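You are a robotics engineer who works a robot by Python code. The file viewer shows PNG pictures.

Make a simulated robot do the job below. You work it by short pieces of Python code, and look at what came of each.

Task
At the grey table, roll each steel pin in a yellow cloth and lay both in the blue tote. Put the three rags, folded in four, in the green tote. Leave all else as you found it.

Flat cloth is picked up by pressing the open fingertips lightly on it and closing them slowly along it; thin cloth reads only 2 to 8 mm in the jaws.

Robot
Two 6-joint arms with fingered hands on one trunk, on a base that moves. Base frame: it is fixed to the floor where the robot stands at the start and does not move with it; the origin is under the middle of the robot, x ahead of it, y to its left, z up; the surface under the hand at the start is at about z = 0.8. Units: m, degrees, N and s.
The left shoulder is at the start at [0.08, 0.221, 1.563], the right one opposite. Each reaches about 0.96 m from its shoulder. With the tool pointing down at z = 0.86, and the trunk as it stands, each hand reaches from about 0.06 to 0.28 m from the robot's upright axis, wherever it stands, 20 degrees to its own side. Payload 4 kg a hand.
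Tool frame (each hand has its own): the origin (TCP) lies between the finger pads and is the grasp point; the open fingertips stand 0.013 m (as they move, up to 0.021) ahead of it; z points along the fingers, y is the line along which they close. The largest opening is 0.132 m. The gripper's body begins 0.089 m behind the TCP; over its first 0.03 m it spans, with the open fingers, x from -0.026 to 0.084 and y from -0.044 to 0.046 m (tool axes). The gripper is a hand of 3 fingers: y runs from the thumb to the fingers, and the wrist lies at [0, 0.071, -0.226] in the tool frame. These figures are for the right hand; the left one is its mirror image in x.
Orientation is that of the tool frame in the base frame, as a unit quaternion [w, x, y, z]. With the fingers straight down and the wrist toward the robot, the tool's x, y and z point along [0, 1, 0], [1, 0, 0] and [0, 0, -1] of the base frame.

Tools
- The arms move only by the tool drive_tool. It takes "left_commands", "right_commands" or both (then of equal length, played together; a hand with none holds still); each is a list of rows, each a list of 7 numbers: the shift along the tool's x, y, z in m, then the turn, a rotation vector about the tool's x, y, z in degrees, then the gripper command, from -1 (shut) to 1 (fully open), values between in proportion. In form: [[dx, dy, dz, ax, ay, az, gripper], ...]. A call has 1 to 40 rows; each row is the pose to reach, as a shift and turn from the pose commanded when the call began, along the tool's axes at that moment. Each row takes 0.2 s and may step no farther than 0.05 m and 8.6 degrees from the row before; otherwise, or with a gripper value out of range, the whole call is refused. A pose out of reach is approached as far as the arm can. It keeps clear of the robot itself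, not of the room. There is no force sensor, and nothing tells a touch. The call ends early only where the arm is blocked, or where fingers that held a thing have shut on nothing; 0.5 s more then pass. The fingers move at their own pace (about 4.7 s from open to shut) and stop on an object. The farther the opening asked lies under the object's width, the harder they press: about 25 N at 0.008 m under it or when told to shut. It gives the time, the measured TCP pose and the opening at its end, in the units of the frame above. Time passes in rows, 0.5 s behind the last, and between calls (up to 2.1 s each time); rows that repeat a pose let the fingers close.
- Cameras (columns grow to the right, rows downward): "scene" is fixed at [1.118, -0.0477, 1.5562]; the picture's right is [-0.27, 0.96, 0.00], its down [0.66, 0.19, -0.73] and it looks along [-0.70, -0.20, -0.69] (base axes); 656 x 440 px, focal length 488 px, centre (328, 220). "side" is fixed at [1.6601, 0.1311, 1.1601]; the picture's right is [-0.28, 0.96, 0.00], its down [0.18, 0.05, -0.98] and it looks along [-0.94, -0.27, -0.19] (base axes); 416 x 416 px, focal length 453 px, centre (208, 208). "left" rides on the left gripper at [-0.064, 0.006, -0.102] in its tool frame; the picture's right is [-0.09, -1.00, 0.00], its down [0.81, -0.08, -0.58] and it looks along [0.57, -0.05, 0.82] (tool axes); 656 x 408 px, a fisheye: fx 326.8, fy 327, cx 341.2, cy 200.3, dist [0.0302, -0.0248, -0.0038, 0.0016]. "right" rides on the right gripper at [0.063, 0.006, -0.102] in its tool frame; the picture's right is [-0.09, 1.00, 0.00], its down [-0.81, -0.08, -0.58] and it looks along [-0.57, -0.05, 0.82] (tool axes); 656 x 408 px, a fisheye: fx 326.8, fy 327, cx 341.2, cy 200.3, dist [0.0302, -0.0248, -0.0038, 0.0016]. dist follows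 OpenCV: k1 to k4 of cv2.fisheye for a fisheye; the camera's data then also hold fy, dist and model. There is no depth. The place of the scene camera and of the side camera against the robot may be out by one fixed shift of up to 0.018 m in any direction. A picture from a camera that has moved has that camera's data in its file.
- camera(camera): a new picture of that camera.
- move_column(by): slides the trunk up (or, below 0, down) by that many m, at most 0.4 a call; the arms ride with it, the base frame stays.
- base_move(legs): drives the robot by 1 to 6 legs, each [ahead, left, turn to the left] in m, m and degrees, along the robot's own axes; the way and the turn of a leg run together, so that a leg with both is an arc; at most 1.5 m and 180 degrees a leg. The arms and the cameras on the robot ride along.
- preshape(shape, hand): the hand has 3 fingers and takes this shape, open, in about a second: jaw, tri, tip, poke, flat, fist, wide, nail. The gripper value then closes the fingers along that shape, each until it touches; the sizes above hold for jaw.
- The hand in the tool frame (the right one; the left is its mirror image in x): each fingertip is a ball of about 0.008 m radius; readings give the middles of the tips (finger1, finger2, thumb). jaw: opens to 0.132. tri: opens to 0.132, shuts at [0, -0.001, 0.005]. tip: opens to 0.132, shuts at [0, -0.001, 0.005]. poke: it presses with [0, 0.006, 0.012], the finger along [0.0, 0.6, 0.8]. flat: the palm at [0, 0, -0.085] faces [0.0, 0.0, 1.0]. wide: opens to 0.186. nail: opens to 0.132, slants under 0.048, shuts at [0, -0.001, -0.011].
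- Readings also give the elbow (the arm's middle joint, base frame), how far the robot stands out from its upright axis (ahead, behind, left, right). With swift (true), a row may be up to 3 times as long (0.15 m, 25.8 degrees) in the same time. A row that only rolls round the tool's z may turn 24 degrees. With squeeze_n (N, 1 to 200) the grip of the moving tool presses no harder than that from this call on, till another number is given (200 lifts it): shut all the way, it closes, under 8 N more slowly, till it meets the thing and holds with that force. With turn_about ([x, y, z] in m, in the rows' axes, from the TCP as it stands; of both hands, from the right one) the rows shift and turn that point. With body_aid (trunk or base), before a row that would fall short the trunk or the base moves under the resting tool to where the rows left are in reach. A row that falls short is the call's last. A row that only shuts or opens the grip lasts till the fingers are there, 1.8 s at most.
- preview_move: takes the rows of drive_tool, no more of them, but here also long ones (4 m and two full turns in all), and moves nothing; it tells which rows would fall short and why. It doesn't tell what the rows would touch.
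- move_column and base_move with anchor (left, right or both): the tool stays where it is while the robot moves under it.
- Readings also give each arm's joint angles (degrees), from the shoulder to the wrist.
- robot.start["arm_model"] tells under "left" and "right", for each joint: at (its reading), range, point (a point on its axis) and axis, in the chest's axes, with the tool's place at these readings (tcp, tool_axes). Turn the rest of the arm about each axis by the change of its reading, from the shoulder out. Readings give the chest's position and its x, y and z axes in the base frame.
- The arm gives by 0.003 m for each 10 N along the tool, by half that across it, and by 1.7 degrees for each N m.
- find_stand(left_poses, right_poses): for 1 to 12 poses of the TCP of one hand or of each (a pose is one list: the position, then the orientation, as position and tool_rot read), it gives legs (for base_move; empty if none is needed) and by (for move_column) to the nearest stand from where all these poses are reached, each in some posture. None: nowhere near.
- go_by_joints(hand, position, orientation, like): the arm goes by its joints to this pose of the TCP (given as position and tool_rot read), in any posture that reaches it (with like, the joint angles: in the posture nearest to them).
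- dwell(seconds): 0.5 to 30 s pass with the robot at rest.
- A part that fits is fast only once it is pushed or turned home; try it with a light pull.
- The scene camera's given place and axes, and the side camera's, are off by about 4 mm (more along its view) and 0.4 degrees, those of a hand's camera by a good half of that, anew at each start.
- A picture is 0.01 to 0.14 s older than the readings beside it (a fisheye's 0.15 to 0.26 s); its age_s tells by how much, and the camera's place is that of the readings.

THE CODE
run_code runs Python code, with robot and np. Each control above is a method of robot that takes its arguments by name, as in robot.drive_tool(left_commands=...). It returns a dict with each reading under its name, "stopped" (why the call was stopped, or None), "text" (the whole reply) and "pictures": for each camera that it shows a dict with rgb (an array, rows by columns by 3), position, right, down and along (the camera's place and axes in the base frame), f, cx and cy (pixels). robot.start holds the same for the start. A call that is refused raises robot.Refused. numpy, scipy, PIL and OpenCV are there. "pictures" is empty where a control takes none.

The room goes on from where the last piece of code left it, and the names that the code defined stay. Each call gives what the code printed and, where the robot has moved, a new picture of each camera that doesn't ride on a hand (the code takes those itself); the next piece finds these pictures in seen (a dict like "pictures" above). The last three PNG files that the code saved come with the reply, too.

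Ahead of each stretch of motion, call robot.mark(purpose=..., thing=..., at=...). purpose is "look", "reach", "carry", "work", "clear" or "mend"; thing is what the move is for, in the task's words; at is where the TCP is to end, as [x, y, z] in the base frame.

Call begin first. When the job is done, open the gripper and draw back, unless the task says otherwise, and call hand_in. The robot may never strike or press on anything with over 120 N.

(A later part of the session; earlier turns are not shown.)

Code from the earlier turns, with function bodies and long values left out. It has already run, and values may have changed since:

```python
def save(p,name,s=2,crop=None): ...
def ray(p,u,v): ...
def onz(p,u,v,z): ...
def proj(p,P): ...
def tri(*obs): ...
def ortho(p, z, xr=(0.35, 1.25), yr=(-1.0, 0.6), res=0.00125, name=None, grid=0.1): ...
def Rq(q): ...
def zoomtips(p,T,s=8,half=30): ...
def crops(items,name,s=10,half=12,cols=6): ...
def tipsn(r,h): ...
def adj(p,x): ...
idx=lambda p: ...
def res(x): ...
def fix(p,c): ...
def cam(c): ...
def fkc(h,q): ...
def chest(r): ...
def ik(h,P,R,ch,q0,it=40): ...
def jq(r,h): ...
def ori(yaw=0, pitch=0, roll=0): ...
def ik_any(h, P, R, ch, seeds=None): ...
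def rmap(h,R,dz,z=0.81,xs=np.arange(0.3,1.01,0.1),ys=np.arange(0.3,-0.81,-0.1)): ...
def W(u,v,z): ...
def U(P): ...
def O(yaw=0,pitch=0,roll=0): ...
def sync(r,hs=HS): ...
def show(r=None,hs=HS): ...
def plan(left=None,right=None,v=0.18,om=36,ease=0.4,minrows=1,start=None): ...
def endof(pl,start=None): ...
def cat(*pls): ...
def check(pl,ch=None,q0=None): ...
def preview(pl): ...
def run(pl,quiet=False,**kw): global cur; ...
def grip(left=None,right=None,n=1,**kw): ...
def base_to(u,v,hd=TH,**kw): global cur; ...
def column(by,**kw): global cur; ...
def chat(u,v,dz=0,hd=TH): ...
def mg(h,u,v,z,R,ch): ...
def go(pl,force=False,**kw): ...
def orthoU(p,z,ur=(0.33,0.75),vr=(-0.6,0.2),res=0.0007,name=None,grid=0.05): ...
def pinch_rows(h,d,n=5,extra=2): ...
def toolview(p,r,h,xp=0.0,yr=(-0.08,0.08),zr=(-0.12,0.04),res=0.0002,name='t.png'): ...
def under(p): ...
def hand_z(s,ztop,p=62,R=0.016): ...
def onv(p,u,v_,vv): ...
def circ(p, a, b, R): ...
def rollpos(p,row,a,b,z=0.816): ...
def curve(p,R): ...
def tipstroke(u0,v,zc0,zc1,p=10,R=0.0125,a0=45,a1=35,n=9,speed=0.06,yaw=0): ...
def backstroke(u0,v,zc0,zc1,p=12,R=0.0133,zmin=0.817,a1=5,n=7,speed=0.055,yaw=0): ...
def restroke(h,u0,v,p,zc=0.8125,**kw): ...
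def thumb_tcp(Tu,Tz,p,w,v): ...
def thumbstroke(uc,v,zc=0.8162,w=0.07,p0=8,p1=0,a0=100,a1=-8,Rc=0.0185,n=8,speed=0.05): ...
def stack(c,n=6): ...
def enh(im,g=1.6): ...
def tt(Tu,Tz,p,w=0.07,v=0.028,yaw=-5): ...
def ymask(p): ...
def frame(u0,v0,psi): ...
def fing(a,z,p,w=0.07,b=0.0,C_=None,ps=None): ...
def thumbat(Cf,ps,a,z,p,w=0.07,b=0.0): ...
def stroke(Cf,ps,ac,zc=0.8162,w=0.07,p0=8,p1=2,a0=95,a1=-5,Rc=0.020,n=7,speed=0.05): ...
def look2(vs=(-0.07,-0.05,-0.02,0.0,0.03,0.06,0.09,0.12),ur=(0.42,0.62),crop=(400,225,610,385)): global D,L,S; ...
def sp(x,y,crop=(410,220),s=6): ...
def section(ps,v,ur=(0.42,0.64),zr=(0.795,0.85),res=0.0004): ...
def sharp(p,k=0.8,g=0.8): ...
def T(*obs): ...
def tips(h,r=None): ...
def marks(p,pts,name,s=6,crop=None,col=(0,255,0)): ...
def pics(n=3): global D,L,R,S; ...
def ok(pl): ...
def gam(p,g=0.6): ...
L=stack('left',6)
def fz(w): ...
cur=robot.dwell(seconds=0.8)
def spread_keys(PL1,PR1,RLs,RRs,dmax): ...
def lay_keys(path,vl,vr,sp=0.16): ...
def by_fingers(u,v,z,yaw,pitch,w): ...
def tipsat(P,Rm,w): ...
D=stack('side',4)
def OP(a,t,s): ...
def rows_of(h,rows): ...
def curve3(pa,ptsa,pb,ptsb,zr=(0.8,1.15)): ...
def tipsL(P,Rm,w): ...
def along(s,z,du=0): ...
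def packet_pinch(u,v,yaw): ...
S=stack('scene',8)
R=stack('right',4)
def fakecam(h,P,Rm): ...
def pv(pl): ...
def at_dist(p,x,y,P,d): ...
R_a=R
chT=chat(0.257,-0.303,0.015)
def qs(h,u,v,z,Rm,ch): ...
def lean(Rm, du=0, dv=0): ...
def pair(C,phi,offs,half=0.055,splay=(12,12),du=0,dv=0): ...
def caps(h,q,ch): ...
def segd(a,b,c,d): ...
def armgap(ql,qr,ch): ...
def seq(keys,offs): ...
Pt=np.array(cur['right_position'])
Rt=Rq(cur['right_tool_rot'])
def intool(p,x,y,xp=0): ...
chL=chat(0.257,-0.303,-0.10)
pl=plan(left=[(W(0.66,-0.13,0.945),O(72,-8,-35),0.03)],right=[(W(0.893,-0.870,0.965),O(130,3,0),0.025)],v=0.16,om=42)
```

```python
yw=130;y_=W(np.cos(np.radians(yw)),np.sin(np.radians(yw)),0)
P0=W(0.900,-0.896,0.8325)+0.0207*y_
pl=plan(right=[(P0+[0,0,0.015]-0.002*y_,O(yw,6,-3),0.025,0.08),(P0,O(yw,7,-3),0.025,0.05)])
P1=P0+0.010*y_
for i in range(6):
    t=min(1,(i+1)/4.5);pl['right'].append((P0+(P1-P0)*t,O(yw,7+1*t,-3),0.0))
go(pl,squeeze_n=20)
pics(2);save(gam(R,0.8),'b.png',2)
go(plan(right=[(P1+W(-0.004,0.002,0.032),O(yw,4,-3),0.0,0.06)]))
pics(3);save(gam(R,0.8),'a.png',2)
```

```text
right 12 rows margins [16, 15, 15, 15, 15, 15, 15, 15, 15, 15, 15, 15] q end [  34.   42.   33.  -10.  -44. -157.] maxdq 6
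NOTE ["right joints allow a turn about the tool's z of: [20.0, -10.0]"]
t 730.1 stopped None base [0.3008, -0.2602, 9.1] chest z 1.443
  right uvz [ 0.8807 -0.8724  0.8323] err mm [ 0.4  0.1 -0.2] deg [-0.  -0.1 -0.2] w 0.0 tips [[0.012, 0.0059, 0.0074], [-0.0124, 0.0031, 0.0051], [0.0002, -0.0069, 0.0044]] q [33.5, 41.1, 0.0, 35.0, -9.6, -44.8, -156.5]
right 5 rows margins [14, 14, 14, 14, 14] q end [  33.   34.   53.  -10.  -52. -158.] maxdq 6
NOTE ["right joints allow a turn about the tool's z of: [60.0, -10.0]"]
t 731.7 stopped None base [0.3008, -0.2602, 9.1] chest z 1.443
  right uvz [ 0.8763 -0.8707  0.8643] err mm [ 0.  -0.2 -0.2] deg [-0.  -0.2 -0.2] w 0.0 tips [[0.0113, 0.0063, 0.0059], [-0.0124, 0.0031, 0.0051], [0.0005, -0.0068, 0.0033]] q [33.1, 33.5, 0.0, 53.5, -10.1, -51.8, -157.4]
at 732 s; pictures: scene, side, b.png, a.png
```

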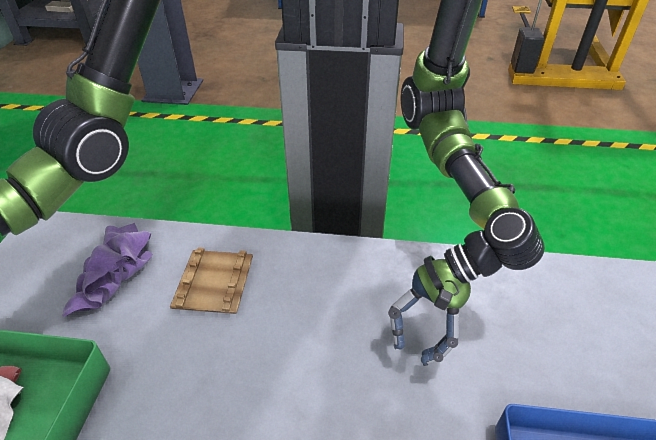

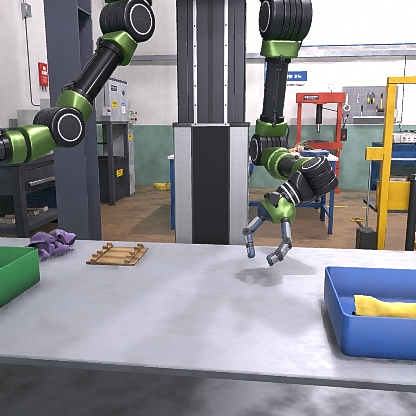

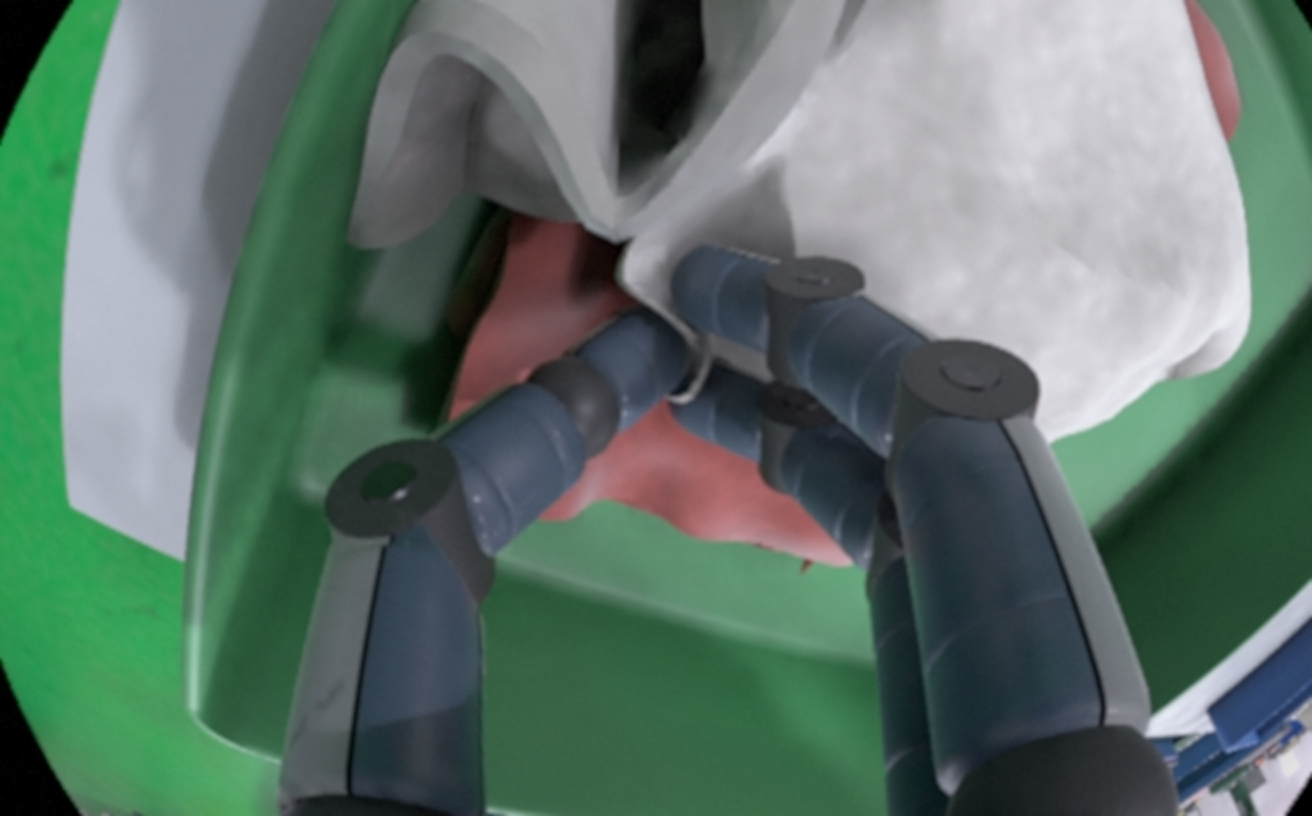

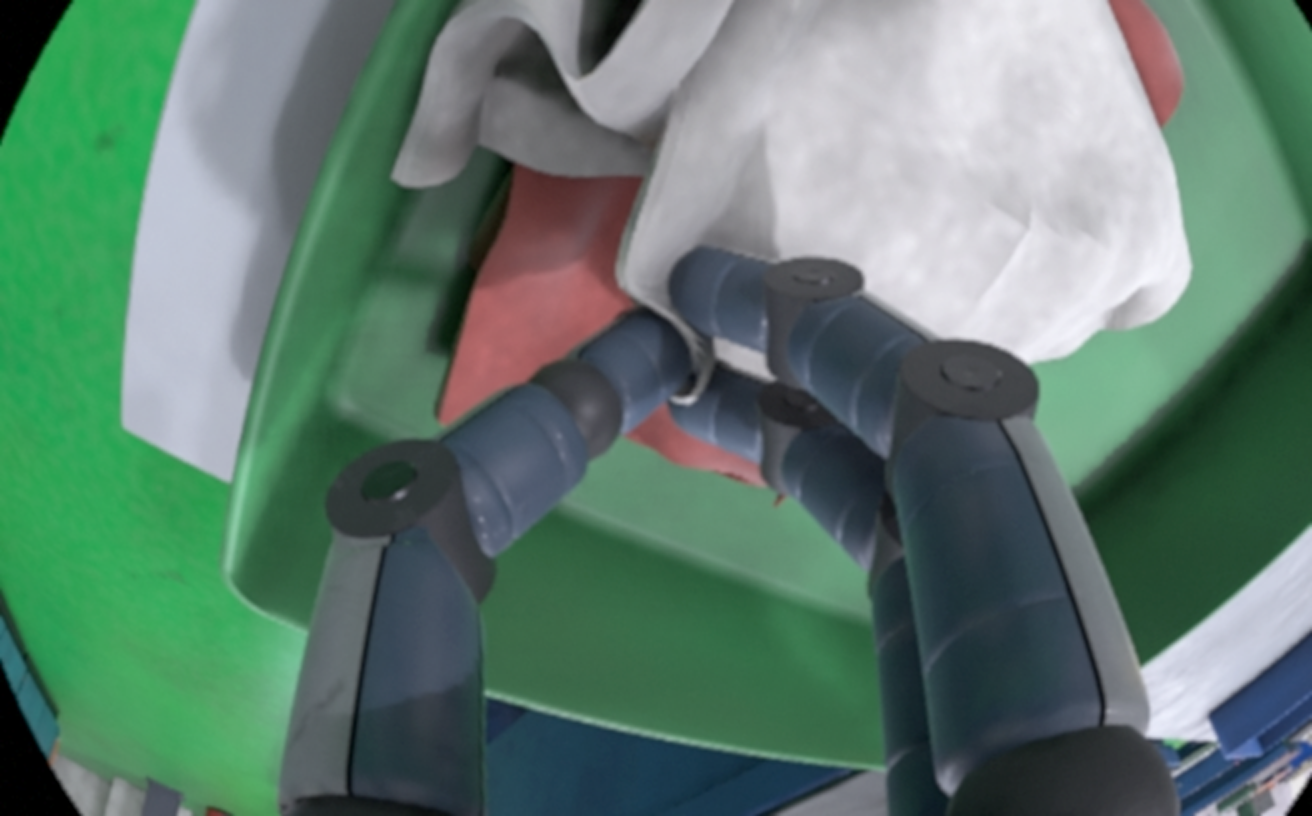

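```python
for P in ((0.755,-0.39,1.27),(0.80,-0.42,1.27),(0.83,-0.80,1.27)):
    print(P)
    for yw_ in (130,110,90,70,45,20,0):
        print('  ',yw_,[(p_,r_,(qs('right',*P,O(yw_,p_,r_),chT) or [None])[0]) for p_,r_ in ((0,-25),(0,-45),(0,-60),(20,-45),(30,-30),(45,-30),(60,-15),(-20,-30))])
```

```text
(0.755, -0.39, 1.27)
   130 [(0, -25, 8), (0, -45, 3), (0, -60, 3), (20, -45, 6), (30, -30, -2), (45, -30, -5), (60, -15, -15), (-20, -30, 8)]
   110 [(0, -25, 0), (0, -45, 6), (0, -60, 6), (20, -45, 4), (30, -30, -5), (45, -30, -5), (60, -15, -12), (-20, -30, 11)]
   90 [(0, -25, -11), (0, -45, 2), (0, -60, 13), (20, -45, 1), (30, -30, -10), (45, -30, -5), (60, -15, -9), (-20, -30, -2)]
   70 [(0, -25, -22), (0, -45, -11), (0, -60, -4), (20, -45, -10), (30, -30, -17), (45, -30, -8), (60, -15, -5), (-20, -30, -16)]
   45 [(0, -25, -37), (0, -45, -28), (0, -60, -23), (20, -45, -25), (30, -30, -27), (45, -30, -16), (60, -15, -3), (-20, -30, -33)]
   20 [(0, -25, -51), (0, -45, -44), (0, -60, -40), (20, -45, -39), (30, -30, -37), (45, -30, -25), (60, -15, -6), (-20, -30, -50)]
   0 [(0, -25, -59), (0, -45, -56), (0, -60, -53), (20, -45, -48), (30, -30, -42), (45, -30, -30), (60, -15, -12), (-20, -30, -66)]
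(0.8, -0.42, 1.27)
   130 [(0, -25, 11), (0, -45, 9), (0, -60, 9), (20, -45, 13), (30, -30, 0), (45, -30, -3), (60, -15, -13), (-20, -30, 12)]
   110 [(0, -25, 3), (0, -45, 11), (0, -60, 9), (20, -45, 10), (30, -30, -2), (45, -30, -3), (60, -15, -10), (-20, -30, 16)]
   90 [(0, -25, -6), (0, -45, 8), (0, -60, 16), (20, -45, 6), (30, -30, -6), (45, -30, -3), (60, -15, -7), (-20, -30, 2)]
   70 [(0, -25, -17), (0, -45, -6), (0, -60, 2), (20, -45, -5), (30, -30, -13), (45, -30, -6), (60, -15, -4), (-20, -30, -11)]
   45 [(0, -25, -32), (0, -45, -23), (0, -60, -17), (20, -45, -20), (30, -30, -23), (45, -30, -13), (60, -15, -2), (-20, -30, -29)]
   20 [(0, -25, -46), (0, -45, -39), (0, -60, -35), (20, -45, -34), (30, -30, -32), (45, -30, -21), (60, -15, -4), (-20, -30, -46)]
   0 [(0, -25, -54), (0, -45, -51), (0, -60, -48), (20, -45, -43), (30, -30, -38), (45, -30, -27), (60, -15, -9), (-20, -30, -59)]
(0.83, -0.8, 1.27)
   130 [(0, -25, 17), (0, -45, 21), (0, -60, 21), (20, -45, 21), (30, -30, 8), (45, -30, 3), (60, -15, 3), (-20, -30, 12)]
   110 [(0, -25, 23), (0, -45, 29), (0, -60, 30), (20, -45, 24), (30, -30, 9), (45, -30, 4), (60, -15, -1), (-20, -30, 25)]
   90 [(0, -25, 18), (0, -45, 25), (0, -60, 23), (20, -45, 24), (30, -30, 8), (45, -30, 4), (60, -15, -2), (-20, -30, 27)]
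   70 [(0, -25, 10), (0, -45, 26), (0, -60, 24), (20, -45, 20), (30, -30, 5), (45, -30, 4), (60, -15, -2), (-20, -30, 23)]
   45 [(0, -25, -2), (0, -45, 11), (0, -60, 22), (20, -45, 9), (30, -30, -1), (45, -30, 1), (60, -15, 0), (-20, -30, 5)]
   20 [(0, -25, -16), (0, -45, -6), (0, -60, 0), (20, -45, -4), (30, -30, -10), (45, -30, -2), (60, -15, 1), (-20, -30, -13)]
   0 [(0, -25, -28), (0, -45, -20), (0, -60, -15), (20, -45, -16), (30, -30, -17), (45, -30, -8), (60, -15, 2), (-20, -30, -27)]
at 732 s; pictures: none, as the robot has not moved
```

```python
robot.mark(purpose='mend',thing='white rag, back to the table',at=list(map(float,W(0.79,-0.40,1.27))))
column(1.5775-cur['chest position'][2])
go(plan(right=[(W(0.85,-0.85,1.10),O(120,0,-18),0.0),(W(0.84,-0.80,1.27),O(105,0,-40),0.0)],v=0.14,om=30))
pics(3);save(gam(R,0.8),'a.png',2)
```

```text
t 733.8 stopped None base [0.3008, -0.2602, 9.1] chest z 1.5773
  left uvz [ 0.6592 -0.1304  0.9974] err mm [0. 0. 0.] deg [0. 0. 0.] w 0.0284 tips [[-0.0123, 0.0237, 0.0047], [0.0123, 0.0231, 0.0062], [-0.0003, -0.0242, 0.0037]] q [19.6, -21.3, 0.0, 110.5, 57.5, -95.2, 43.6]
  right uvz [ 0.8767 -0.8707  0.9982] err mm [0. 0. 0.] deg [0. 0. 0.] w 0.0 tips [[0.0113, 0.0063, 0.0059], [-0.0124, 0.0031, 0.0051], [0.0005, -0.0068, 0.0033]] q [33.1, 33.6, 0.0, 53.2, -10.2, -51.7, -157.3]
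right 13 rows margins [14, 15, 17, 19, 22, 24, 27, 31, 34, 37, 33, 30, 29] q end [  37.   17.  117.   -1.  -81. -126.] maxdq 9
NOTE ["right joints allow a turn about the tool's z of: [50.0, -40.0]"]
t 737.0 stopped None base [0.3008, -0.2602, 9.1] chest z 1.5771
  right uvz [ 0.8395 -0.7998  1.2705] err mm [-0.5  0.2  0.5] deg [0.1 0.3 0.4] w 0.0 tips [[0.0113, 0.0063, 0.0059], [-0.0119, 0.0022, 0.004], [0.0005, -0.0068, 0.0033]] q [36.6, 17.4, 0.0, 117.5, -0.9, -81.0, -126.7]
at 738 s; pictures: scene, side, a.png
```

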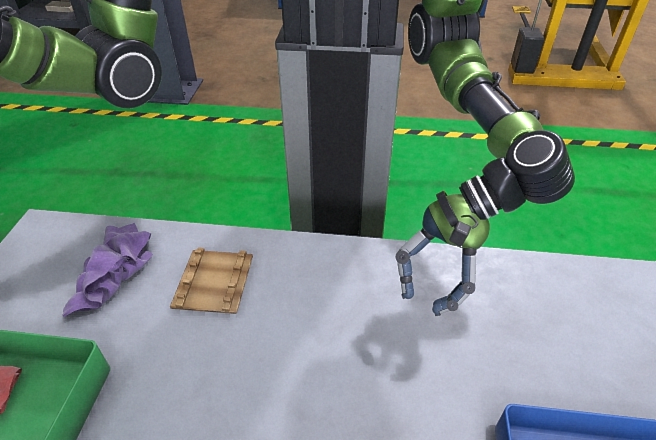

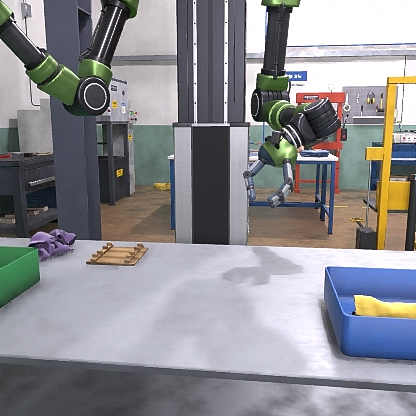

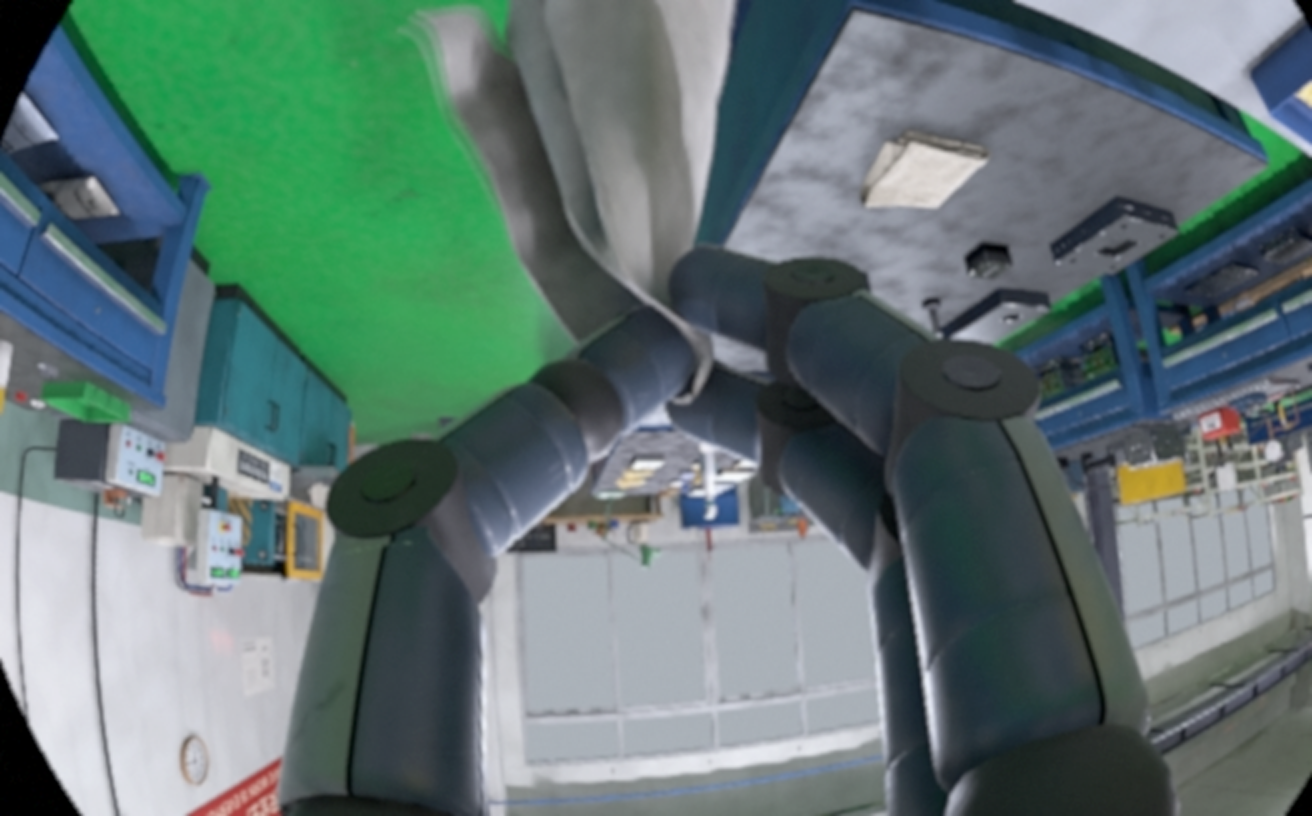

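```python
pl=plan(left=[(W(0.65,-0.17,0.99),O(70,-4,-44),0.025),(W(0.63,-0.25,0.965),O(66,0,-55),0.025)],right=[(W(0.83,-0.62,1.285),O(102,0,-45),0.0),(W(0.79,-0.41,1.27),O(100,0,-48),0.0)],v=0.17,om=30,ease=0.7)
go(pl)
pics(2);save(gam(L,0.9),'a.png',2)
```

```text
left 16 rows margins [20, 20, 22, 24, 26, 29, 31, 34, 37, 36, 35, 35, 35, 34, 34, 34] q end [-11. -31. 103.  70. -55.  20.] maxdq 4
right 16 rows margins [29, 27, 24, 21, 18, 15, 13, 11, 10, 9, 9, 9, 10, 11, 11, 12] q end [-29.   1. 135. -54. -98. -79.] maxdq 6
NOTE ["left joints allow a turn about the tool's z of: [270.0, -70.0]", "right joints allow a turn about the tool's z of: [20.0, -90.0]"]
t 744.8 stopped None base [0.3008, -0.2602, 9.1] chest z 1.5771
  left uvz [ 0.6299 -0.2492  0.966 ] err mm [-0.1  0.8  1. ] deg [-0.1  0.1 -0.3] w 0.0252 tips [[-0.0128, 0.0199, 0.0048], [0.0121, 0.0202, 0.0055], [-0.0001, -0.0222, 0.0032]] q [-10.7, -30.9, 0.0, 103.3, 70.1, -55.6, 20.0]
  right uvz [ 0.788  -0.4095  1.2708] err mm [-2.   0.5  0.8] deg [0.  0.2 0.4] w 0.0 tips [[0.0113, 0.0063, 0.0059], [-0.0119, 0.0022, 0.004], [0.0005, -0.0068, 0.0033]] q [-29.2, 0.8, 0.0, 135.2, -53.4, -98.4, -79.6]
at 746 s; pictures: scene, side, a.png
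```

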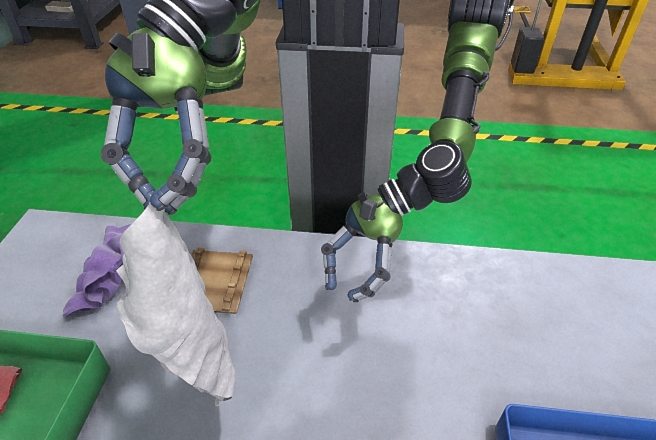

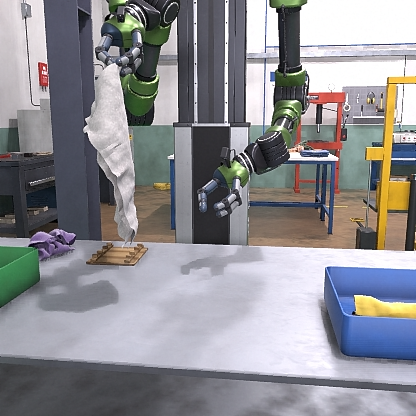

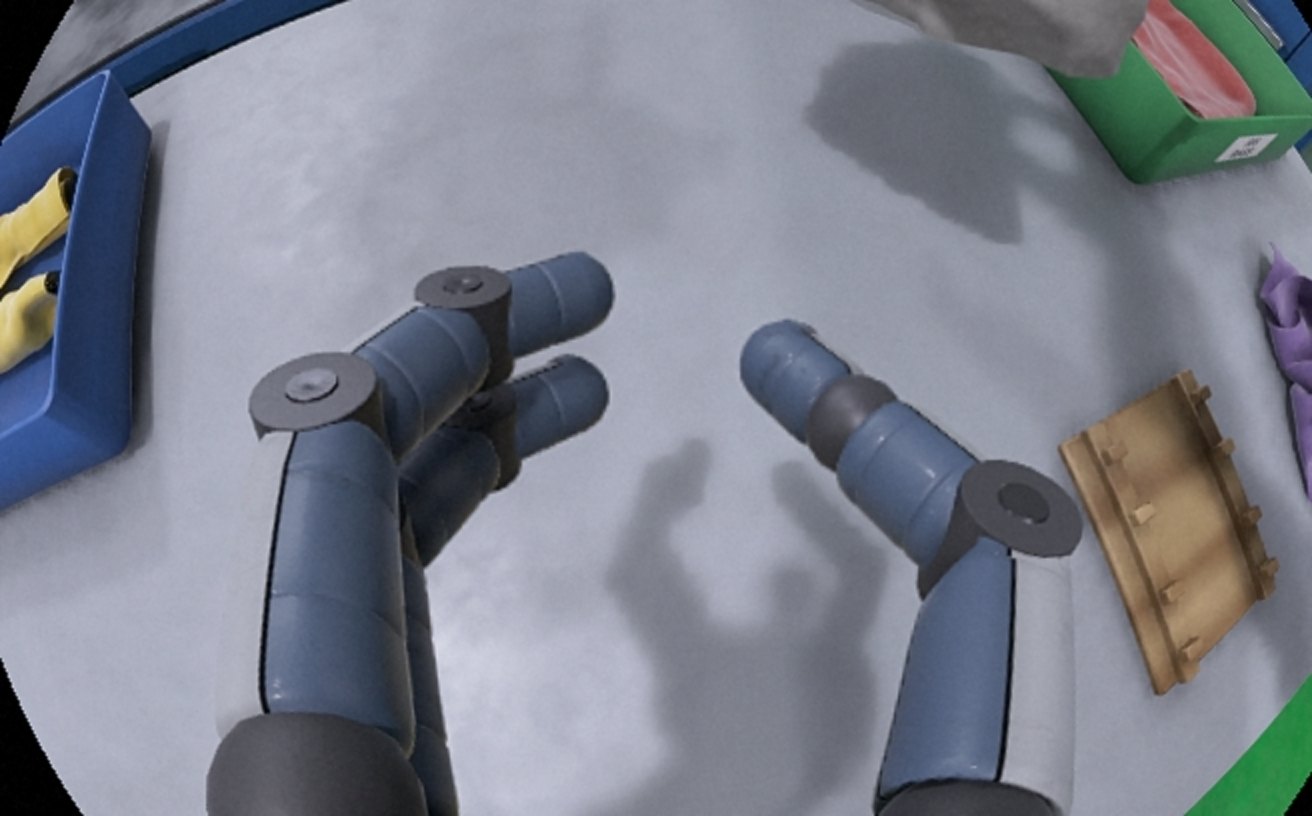

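```python
pics(3)
save(gam(S,1.2),'a.png',5,(100,190,260,420));save(gam(D,1.2),'b.png',6,(70,50,160,260));save(gam(L,0.8),'c.png',5,(410,0,656,130))
T((S,218,401),(D,129,243))
T((S,232,397),(D,137,228))
```

```text
[ 0.8105 -0.3997  0.9245] [0.0047 0.0047]
[ 0.8188 -0.3765  0.9579] [0.0015 0.0015]
at 747 s; pictures: a.png, b.png, c.png
```

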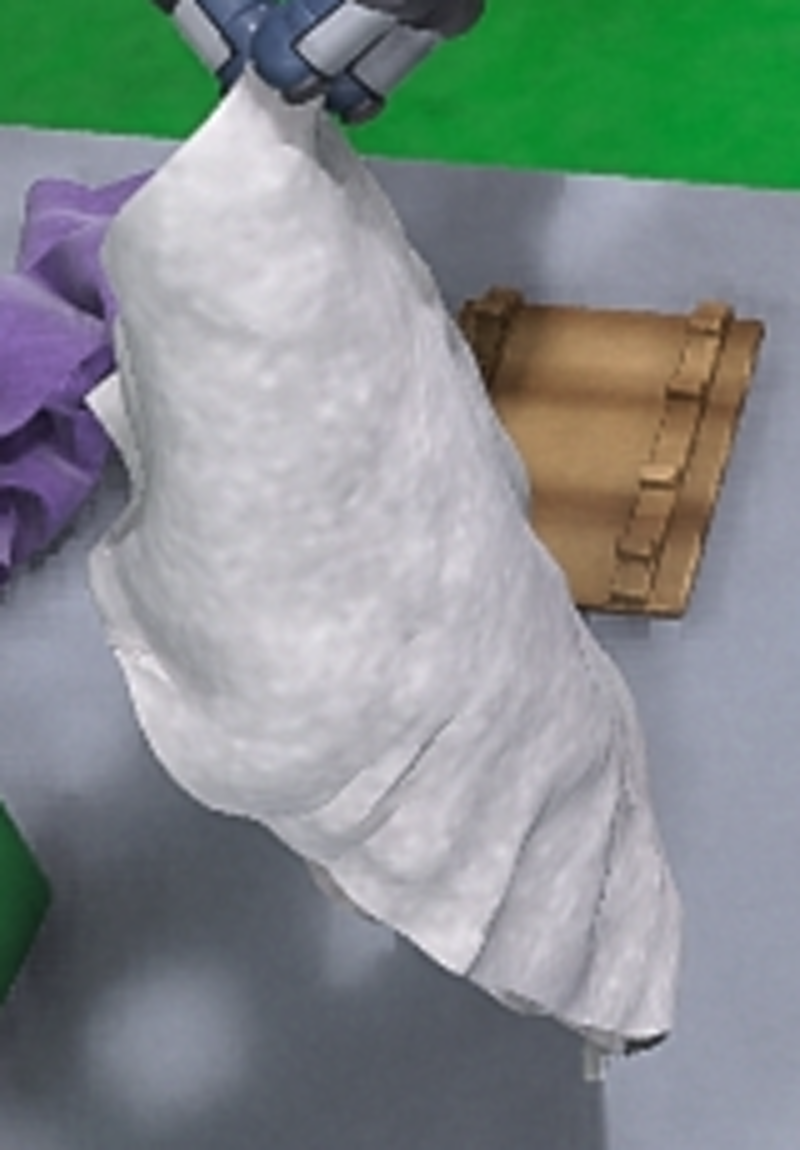

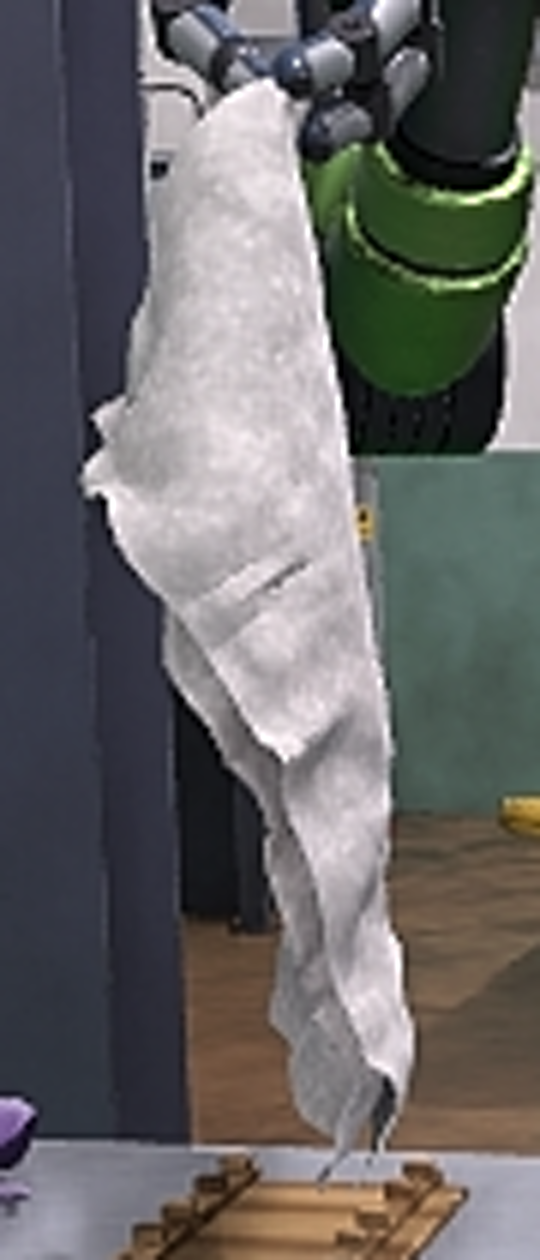

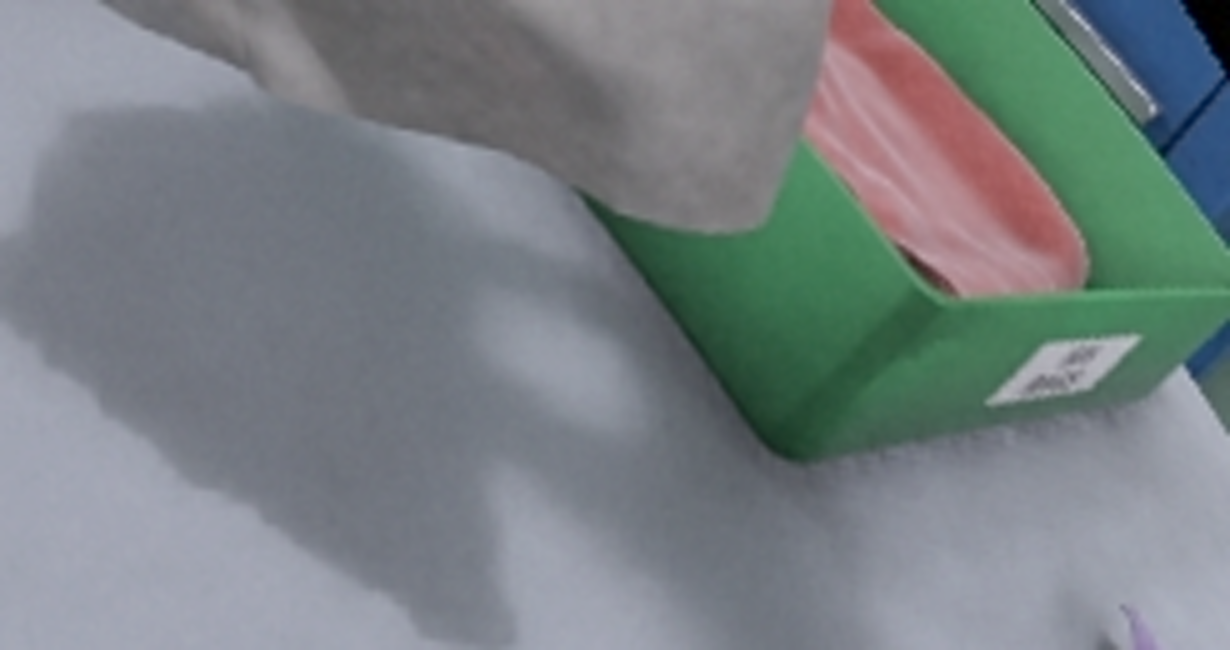

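```python
Pt=np.array(cur['right_position']);print('cam',U(L['position']).round(3))
def cands(p,x,y,zs):
    for z in zs:
        P=onz(p,x,y,z);print(U(P).round(3),round(np.linalg.norm(P-Pt),3),proj(D,P).round(),proj(S,P).round())
cands(L,563,44,(0.93,0.94,0.95,0.96,0.97))
print();cands(L,460,15,(0.92,0.93,0.94,0.95))
L_0=L
```

```text
cam [ 0.588 -0.226  1.077]
[ 0.705 -0.494  0.93 ] 0.361 [100. 227.] [180. 327.]
[ 0.697 -0.476  0.94 ] 0.35 [109. 222.] [192. 320.]
[ 0.689 -0.458  0.95 ] 0.339 [118. 217.] [204. 313.]
[ 0.681 -0.44   0.96 ] 0.33 [126. 212.] [216. 306.]
[ 0.673 -0.421  0.97 ] 0.322 [135. 208.] [228. 299.]

[ 0.755 -0.409  0.92 ] 0.352 [130. 238.] [226. 365.]
[ 0.745 -0.397  0.93 ] 0.344 [137. 232.] [235. 356.]
[ 0.734 -0.386  0.94 ] 0.336 [143. 227.] [244. 347.]
[ 0.723 -0.374  0.95 ] 0.329 [150. 221.] [252. 338.]
at 747 s; pictures: none, as the robot has not moved
```

```python
RL=O(72,0,-58);tgt=W(0.72,-0.365,0.905)
robot.mark(purpose='mend',thing='white rag, free end of its fold',at=list(map(float,tgt)))
pl=plan(left=[(tgt-0.075*RL[:,2]+W(0,0.0,0.0),RL,0.025)],right=[(W(0.83,-0.36,1.225),O(72,0,-60),0.0)],v=0.07,om=16,ease=0.7)
q=check(pl);print(armgap(q['left'],q['right'],chest(cur)))
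go(pl)
robot.dwell(seconds=0.6)
pics(3);save(gam(L,0.9),'a.png',2)
```

```text
left 14 rows margins [35, 35, 35, 36, 37, 38, 39, 40, 41, 42, 43, 44, 44, 45] q end [-41. -21.  92.  72. -21.  31.] maxdq 4
right 14 rows margins [12, 13, 14, 15, 13, 12, 11, 9, 8, 6, 5, 4, 3, 3] q end [ -41.   11.  106.  -75. -112.  -42.] maxdq 4
(np.float64(0.127), 2, 1)
left 14 rows margins [35, 35, 35, 36, 37, 38, 39, 40, 41, 42, 43, 44, 44, 45] q end [-41. -21.  92.  72. -21.  31.] maxdq 4
right 14 rows margins [12, 13, 14, 15, 13, 12, 11, 9, 8, 6, 5, 4, 3, 3] q end [ -41.   11.  106.  -75. -112.  -42.] maxdq 4
NOTE ["left joints allow a turn about the tool's z of: [310.0, 0.0]", "right joints allow a turn about the tool's z of: [0.0, -130.0]"]
t 750.4 stopped None base [0.3008, -0.2602, 9.1] chest z 1.5771
  left uvz [ 0.6596 -0.3448  0.9464] err mm [0.1 0.6 1.7] deg [-0.1  0.2 -0.3] w 0.0252 tips [[-0.0128, 0.0199, 0.0048], [0.0121, 0.0202, 0.0055], [-0.0001, -0.0222, 0.0032]] q [-40.7, -21.2, 0.0, 92.2, 72.8, -21.9, 30.7]
  right uvz [ 0.8279 -0.3599  1.226 ] err mm [-2.1  0.1  1. ] deg [-0.   0.   0.3] w 0.0 tips [[0.0113, 0.0063, 0.0059], [-0.0119, 0.0022, 0.004], [-0.0004, -0.0067, 0.0036]] q [-41.7, 11.2, 0.0, 106.0, -75.2, -112.0, -41.8]
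at 751 s; pictures: scene, side, a.png
```

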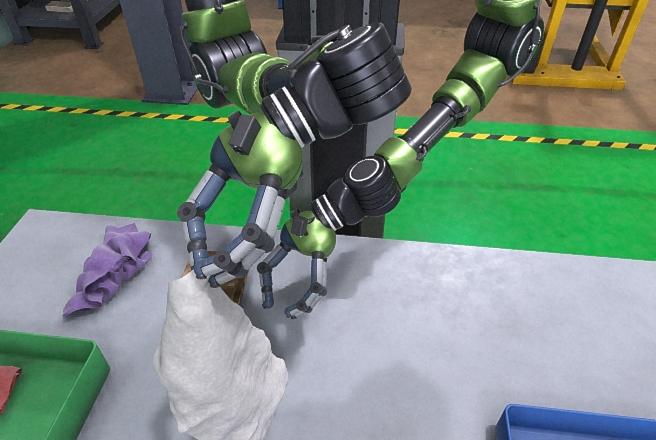

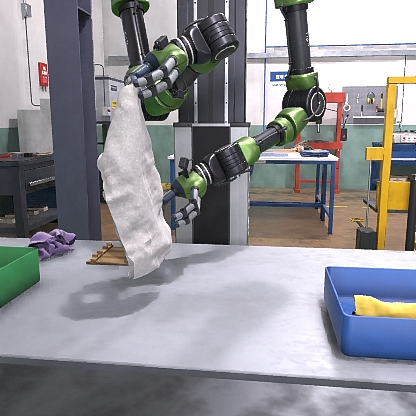

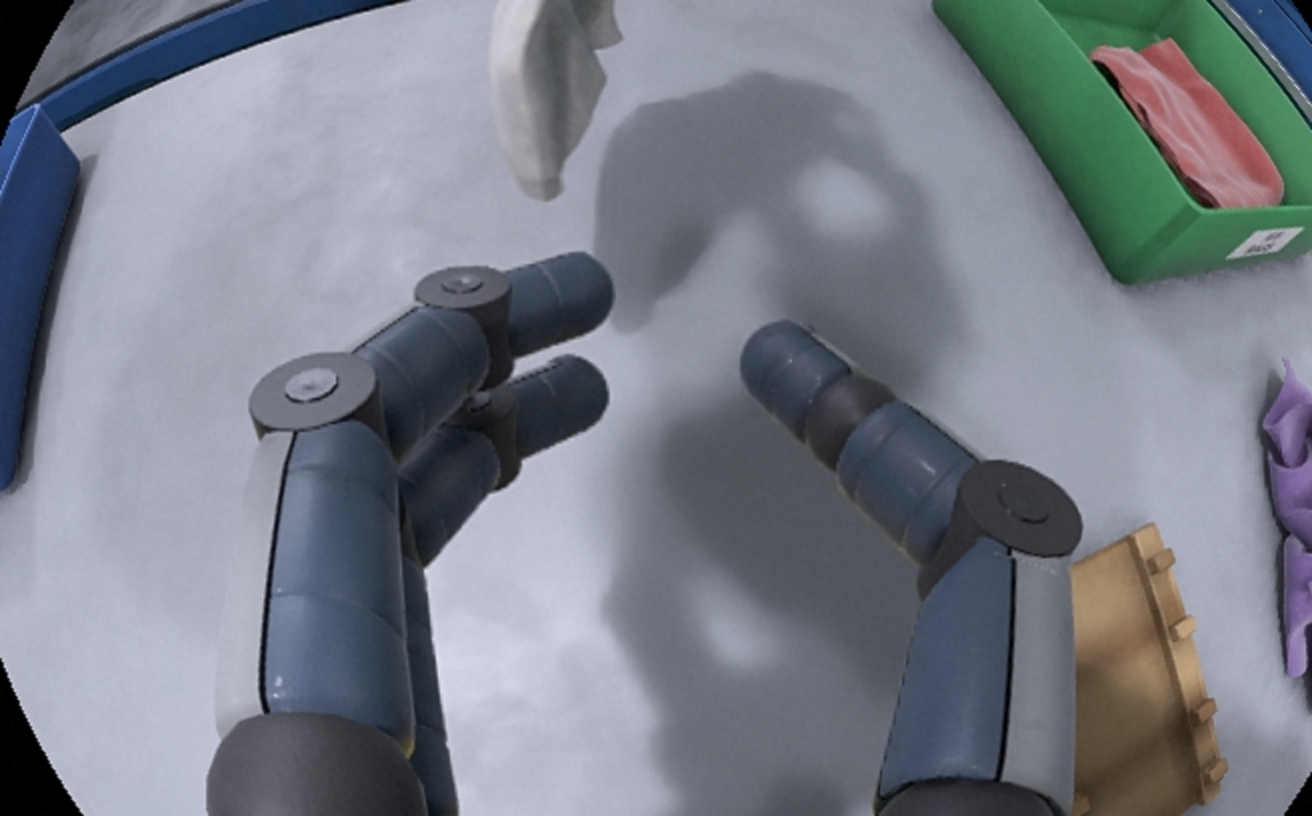

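```python
save(gam(S,1.2),'a.png',6,(190,290,320,440));save(gam(D,1.2),'b.png',8,(100,170,210,290));save(gam(L,0.8),'c.png',7,(210,0,350,130))
Pt=np.array(cur['right_position']);cands(L,271,99,(0.88,0.89,0.90,0.91,0.92,0.93))
```

```text
[ 0.761 -0.33   0.88 ] 0.354 [166. 258.] [280. 389.]
[ 0.753 -0.33   0.89 ] 0.346 [167. 252.] [281. 380.]
[ 0.744 -0.33   0.9  ] 0.338 [168. 247.] [282. 371.]
[ 0.735 -0.329  0.91 ] 0.331 [169. 241.] [283. 363.]
[ 0.727 -0.329  0.92 ] 0.324 [170. 236.] [284. 354.]
[ 0.718 -0.328  0.93 ] 0.317 [171. 230.] [285. 345.]
at 751 s; pictures: a.png, b.png, c.png
```

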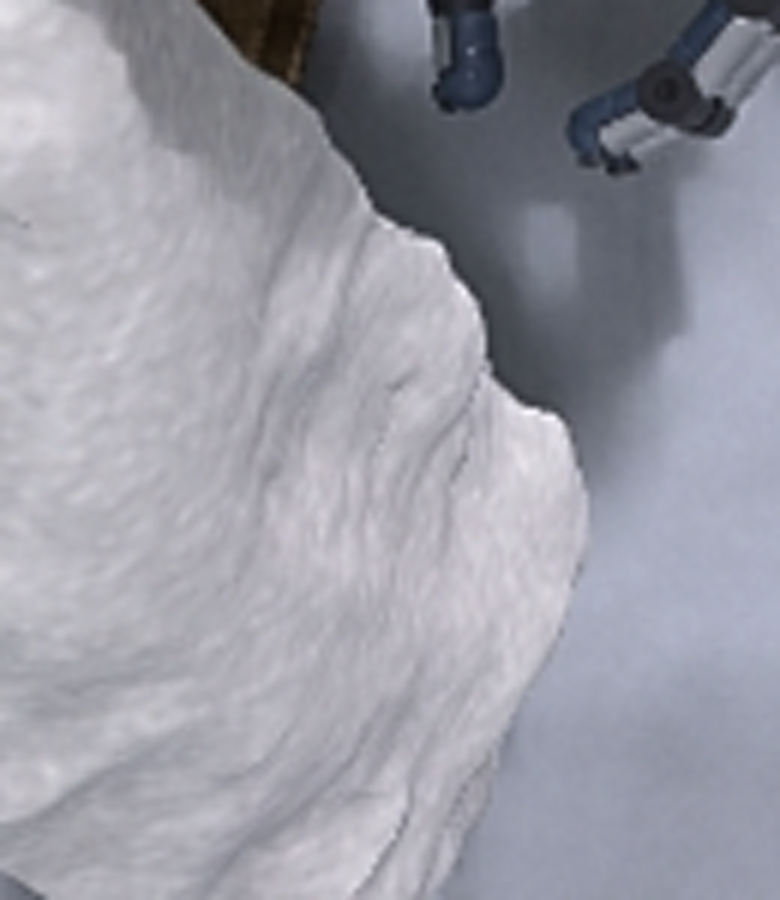

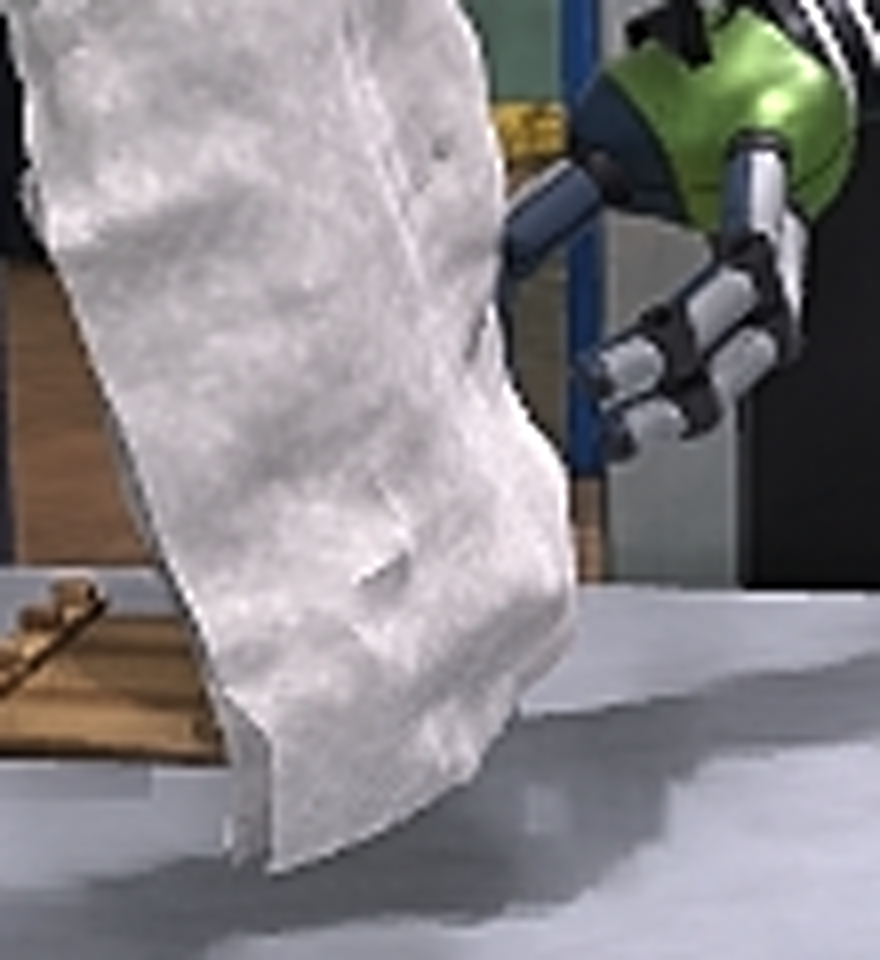

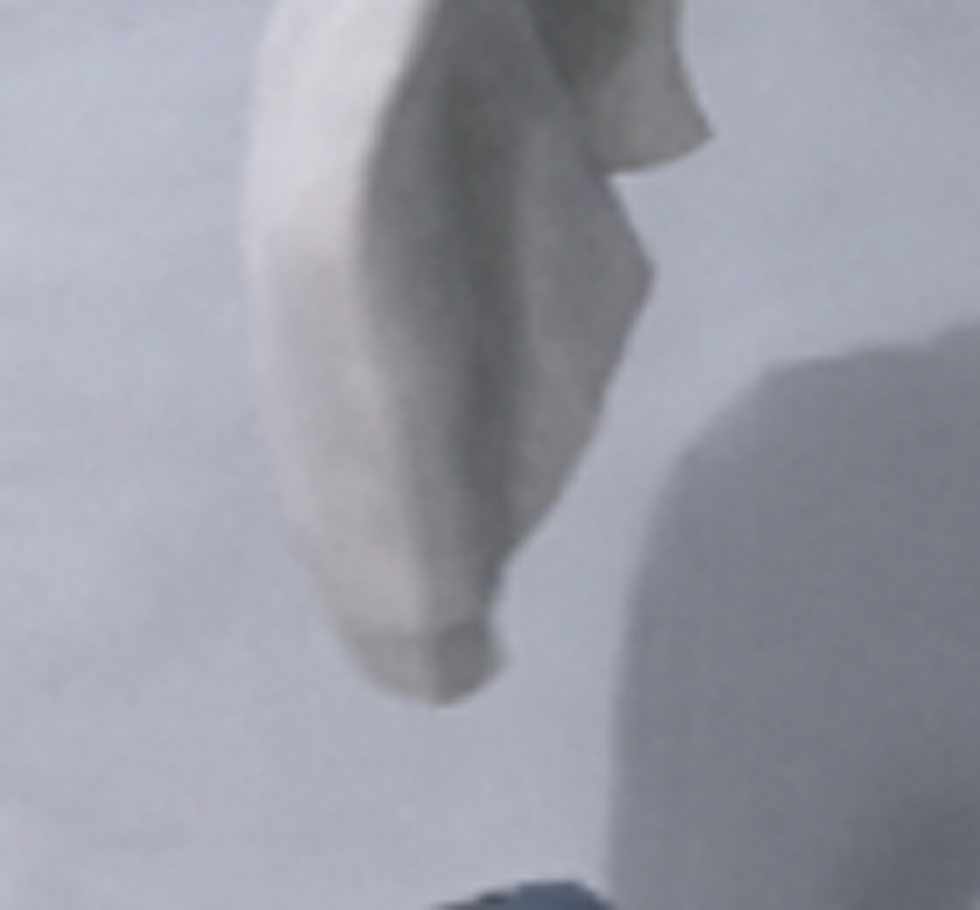

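```python
Sc=[(252,325),(263,330),(270,343),(271,352),(277,358),(282.5,359.3),(286,367),(288,378),(286,388),(279,402),(273,415)]
Dc=[(162,200),(162,212),(163,218),(167,225),(170.6,230),(172,245),(168,254),(165,259),(158,268)]
print('L->S');_=curve3(L,[(272,99),(269,85),(266,65),(261,45),(262,20),(269,2)],S,Sc,(0.86,1.02))
print('L->D');_=curve3(L,[(272,99),(269,85),(266,65),(261,45),(262,20),(269,2)],D,Dc,(0.86,1.02))
T((S,282.5,359.3),(L,272,99));T((S,282.5,359.3),(D,170.6,230));T((S,282.5,359.3),(D,171,238))
print([ (U(t).round(3),proj(S,t).round(1),proj(D,t).round(1)) for t in tips('left')])
```

```text
L->S
(272, 99) [ 0.733 -0.33   0.913] 0.2
(269, 85) [ 0.736 -0.329  0.921] 0.0
(266, 65) [ 0.796 -0.332  0.88 ] 0.1
(261, 45) [ 0.747 -0.328  0.941] 0.0
(262, 20) [ 0.753 -0.331  0.953] 0.4
(269, 2) [ 0.755 -0.335  0.962] 0.5
L->D
(272, 99) [ 0.76  -0.331  0.881] 0.1
(269, 85) [ 0.724 -0.329  0.934] 0.0
(266, 65) [ 0.733 -0.329  0.939] 0.1
(261, 45) [ 0.744 -0.328  0.944] 0.1
(262, 20) [ 0.753 -0.331  0.953] 0.1
(269, 2) [ 0.755 -0.335  0.962] 0.2
[ 0.7321 -0.33    0.9137] [0.0004 0.0004]
[ 0.7456 -0.3246  0.9378] [0.0016 0.0016]
[ 0.7336 -0.3274  0.9171] [0.0024 0.0024]
[(array([ 0.676, -0.329,  0.955]), array([288.2, 312.2]), array([174.1, 215.5])), (array([ 0.664, -0.325,  0.933]), array([293. , 314.3]), array([177.1, 223.6])), (array([ 0.655, -0.367,  0.945]), array([267.3, 302.6]), array([160.2, 217.4]))]
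at 751 s; pictures: none, as the robot has not moved
```

```python
RL=O(78,0,-56);tgt=W(0.753,-0.332,0.924)
robot.mark(purpose='mend',thing='white rag, free end of its fold',at=list(map(float,tgt)))
go(plan(left=[(tgt-0.05*RL[:,2]+W(0,-0.006,0),RL,0.034,0.08),(tgt,RL,0.034,0.06)]))
pics(2);save(gam(L,0.8),'a.png',2)
```

```text
left 10 rows margins [45, 45, 47, 48, 49, 51, 53, 54, 55, 56] q end [-31. -10.  80.  71. -26.  32.] maxdq 4
NOTE ["left joints allow a turn about the tool's z of: [300.0, -10.0]"]
t 753.8 stopped None base [0.3008, -0.2602, 9.1] chest z 1.5771
  left uvz [ 0.7534 -0.3317  0.9255] err mm [0.4 0.3 1.5] deg [ 0.1 -0.1 -0.1] w 0.0338 tips [[-0.0115, 0.0258, 0.0044], [0.0121, 0.0247, 0.0046], [-0.0002, -0.0264, 0.0041]] q [-30.6, -9.8, 0.0, 80.5, 71.7, -25.9, 31.0]
at 754 s; pictures: scene, side, a.png
```

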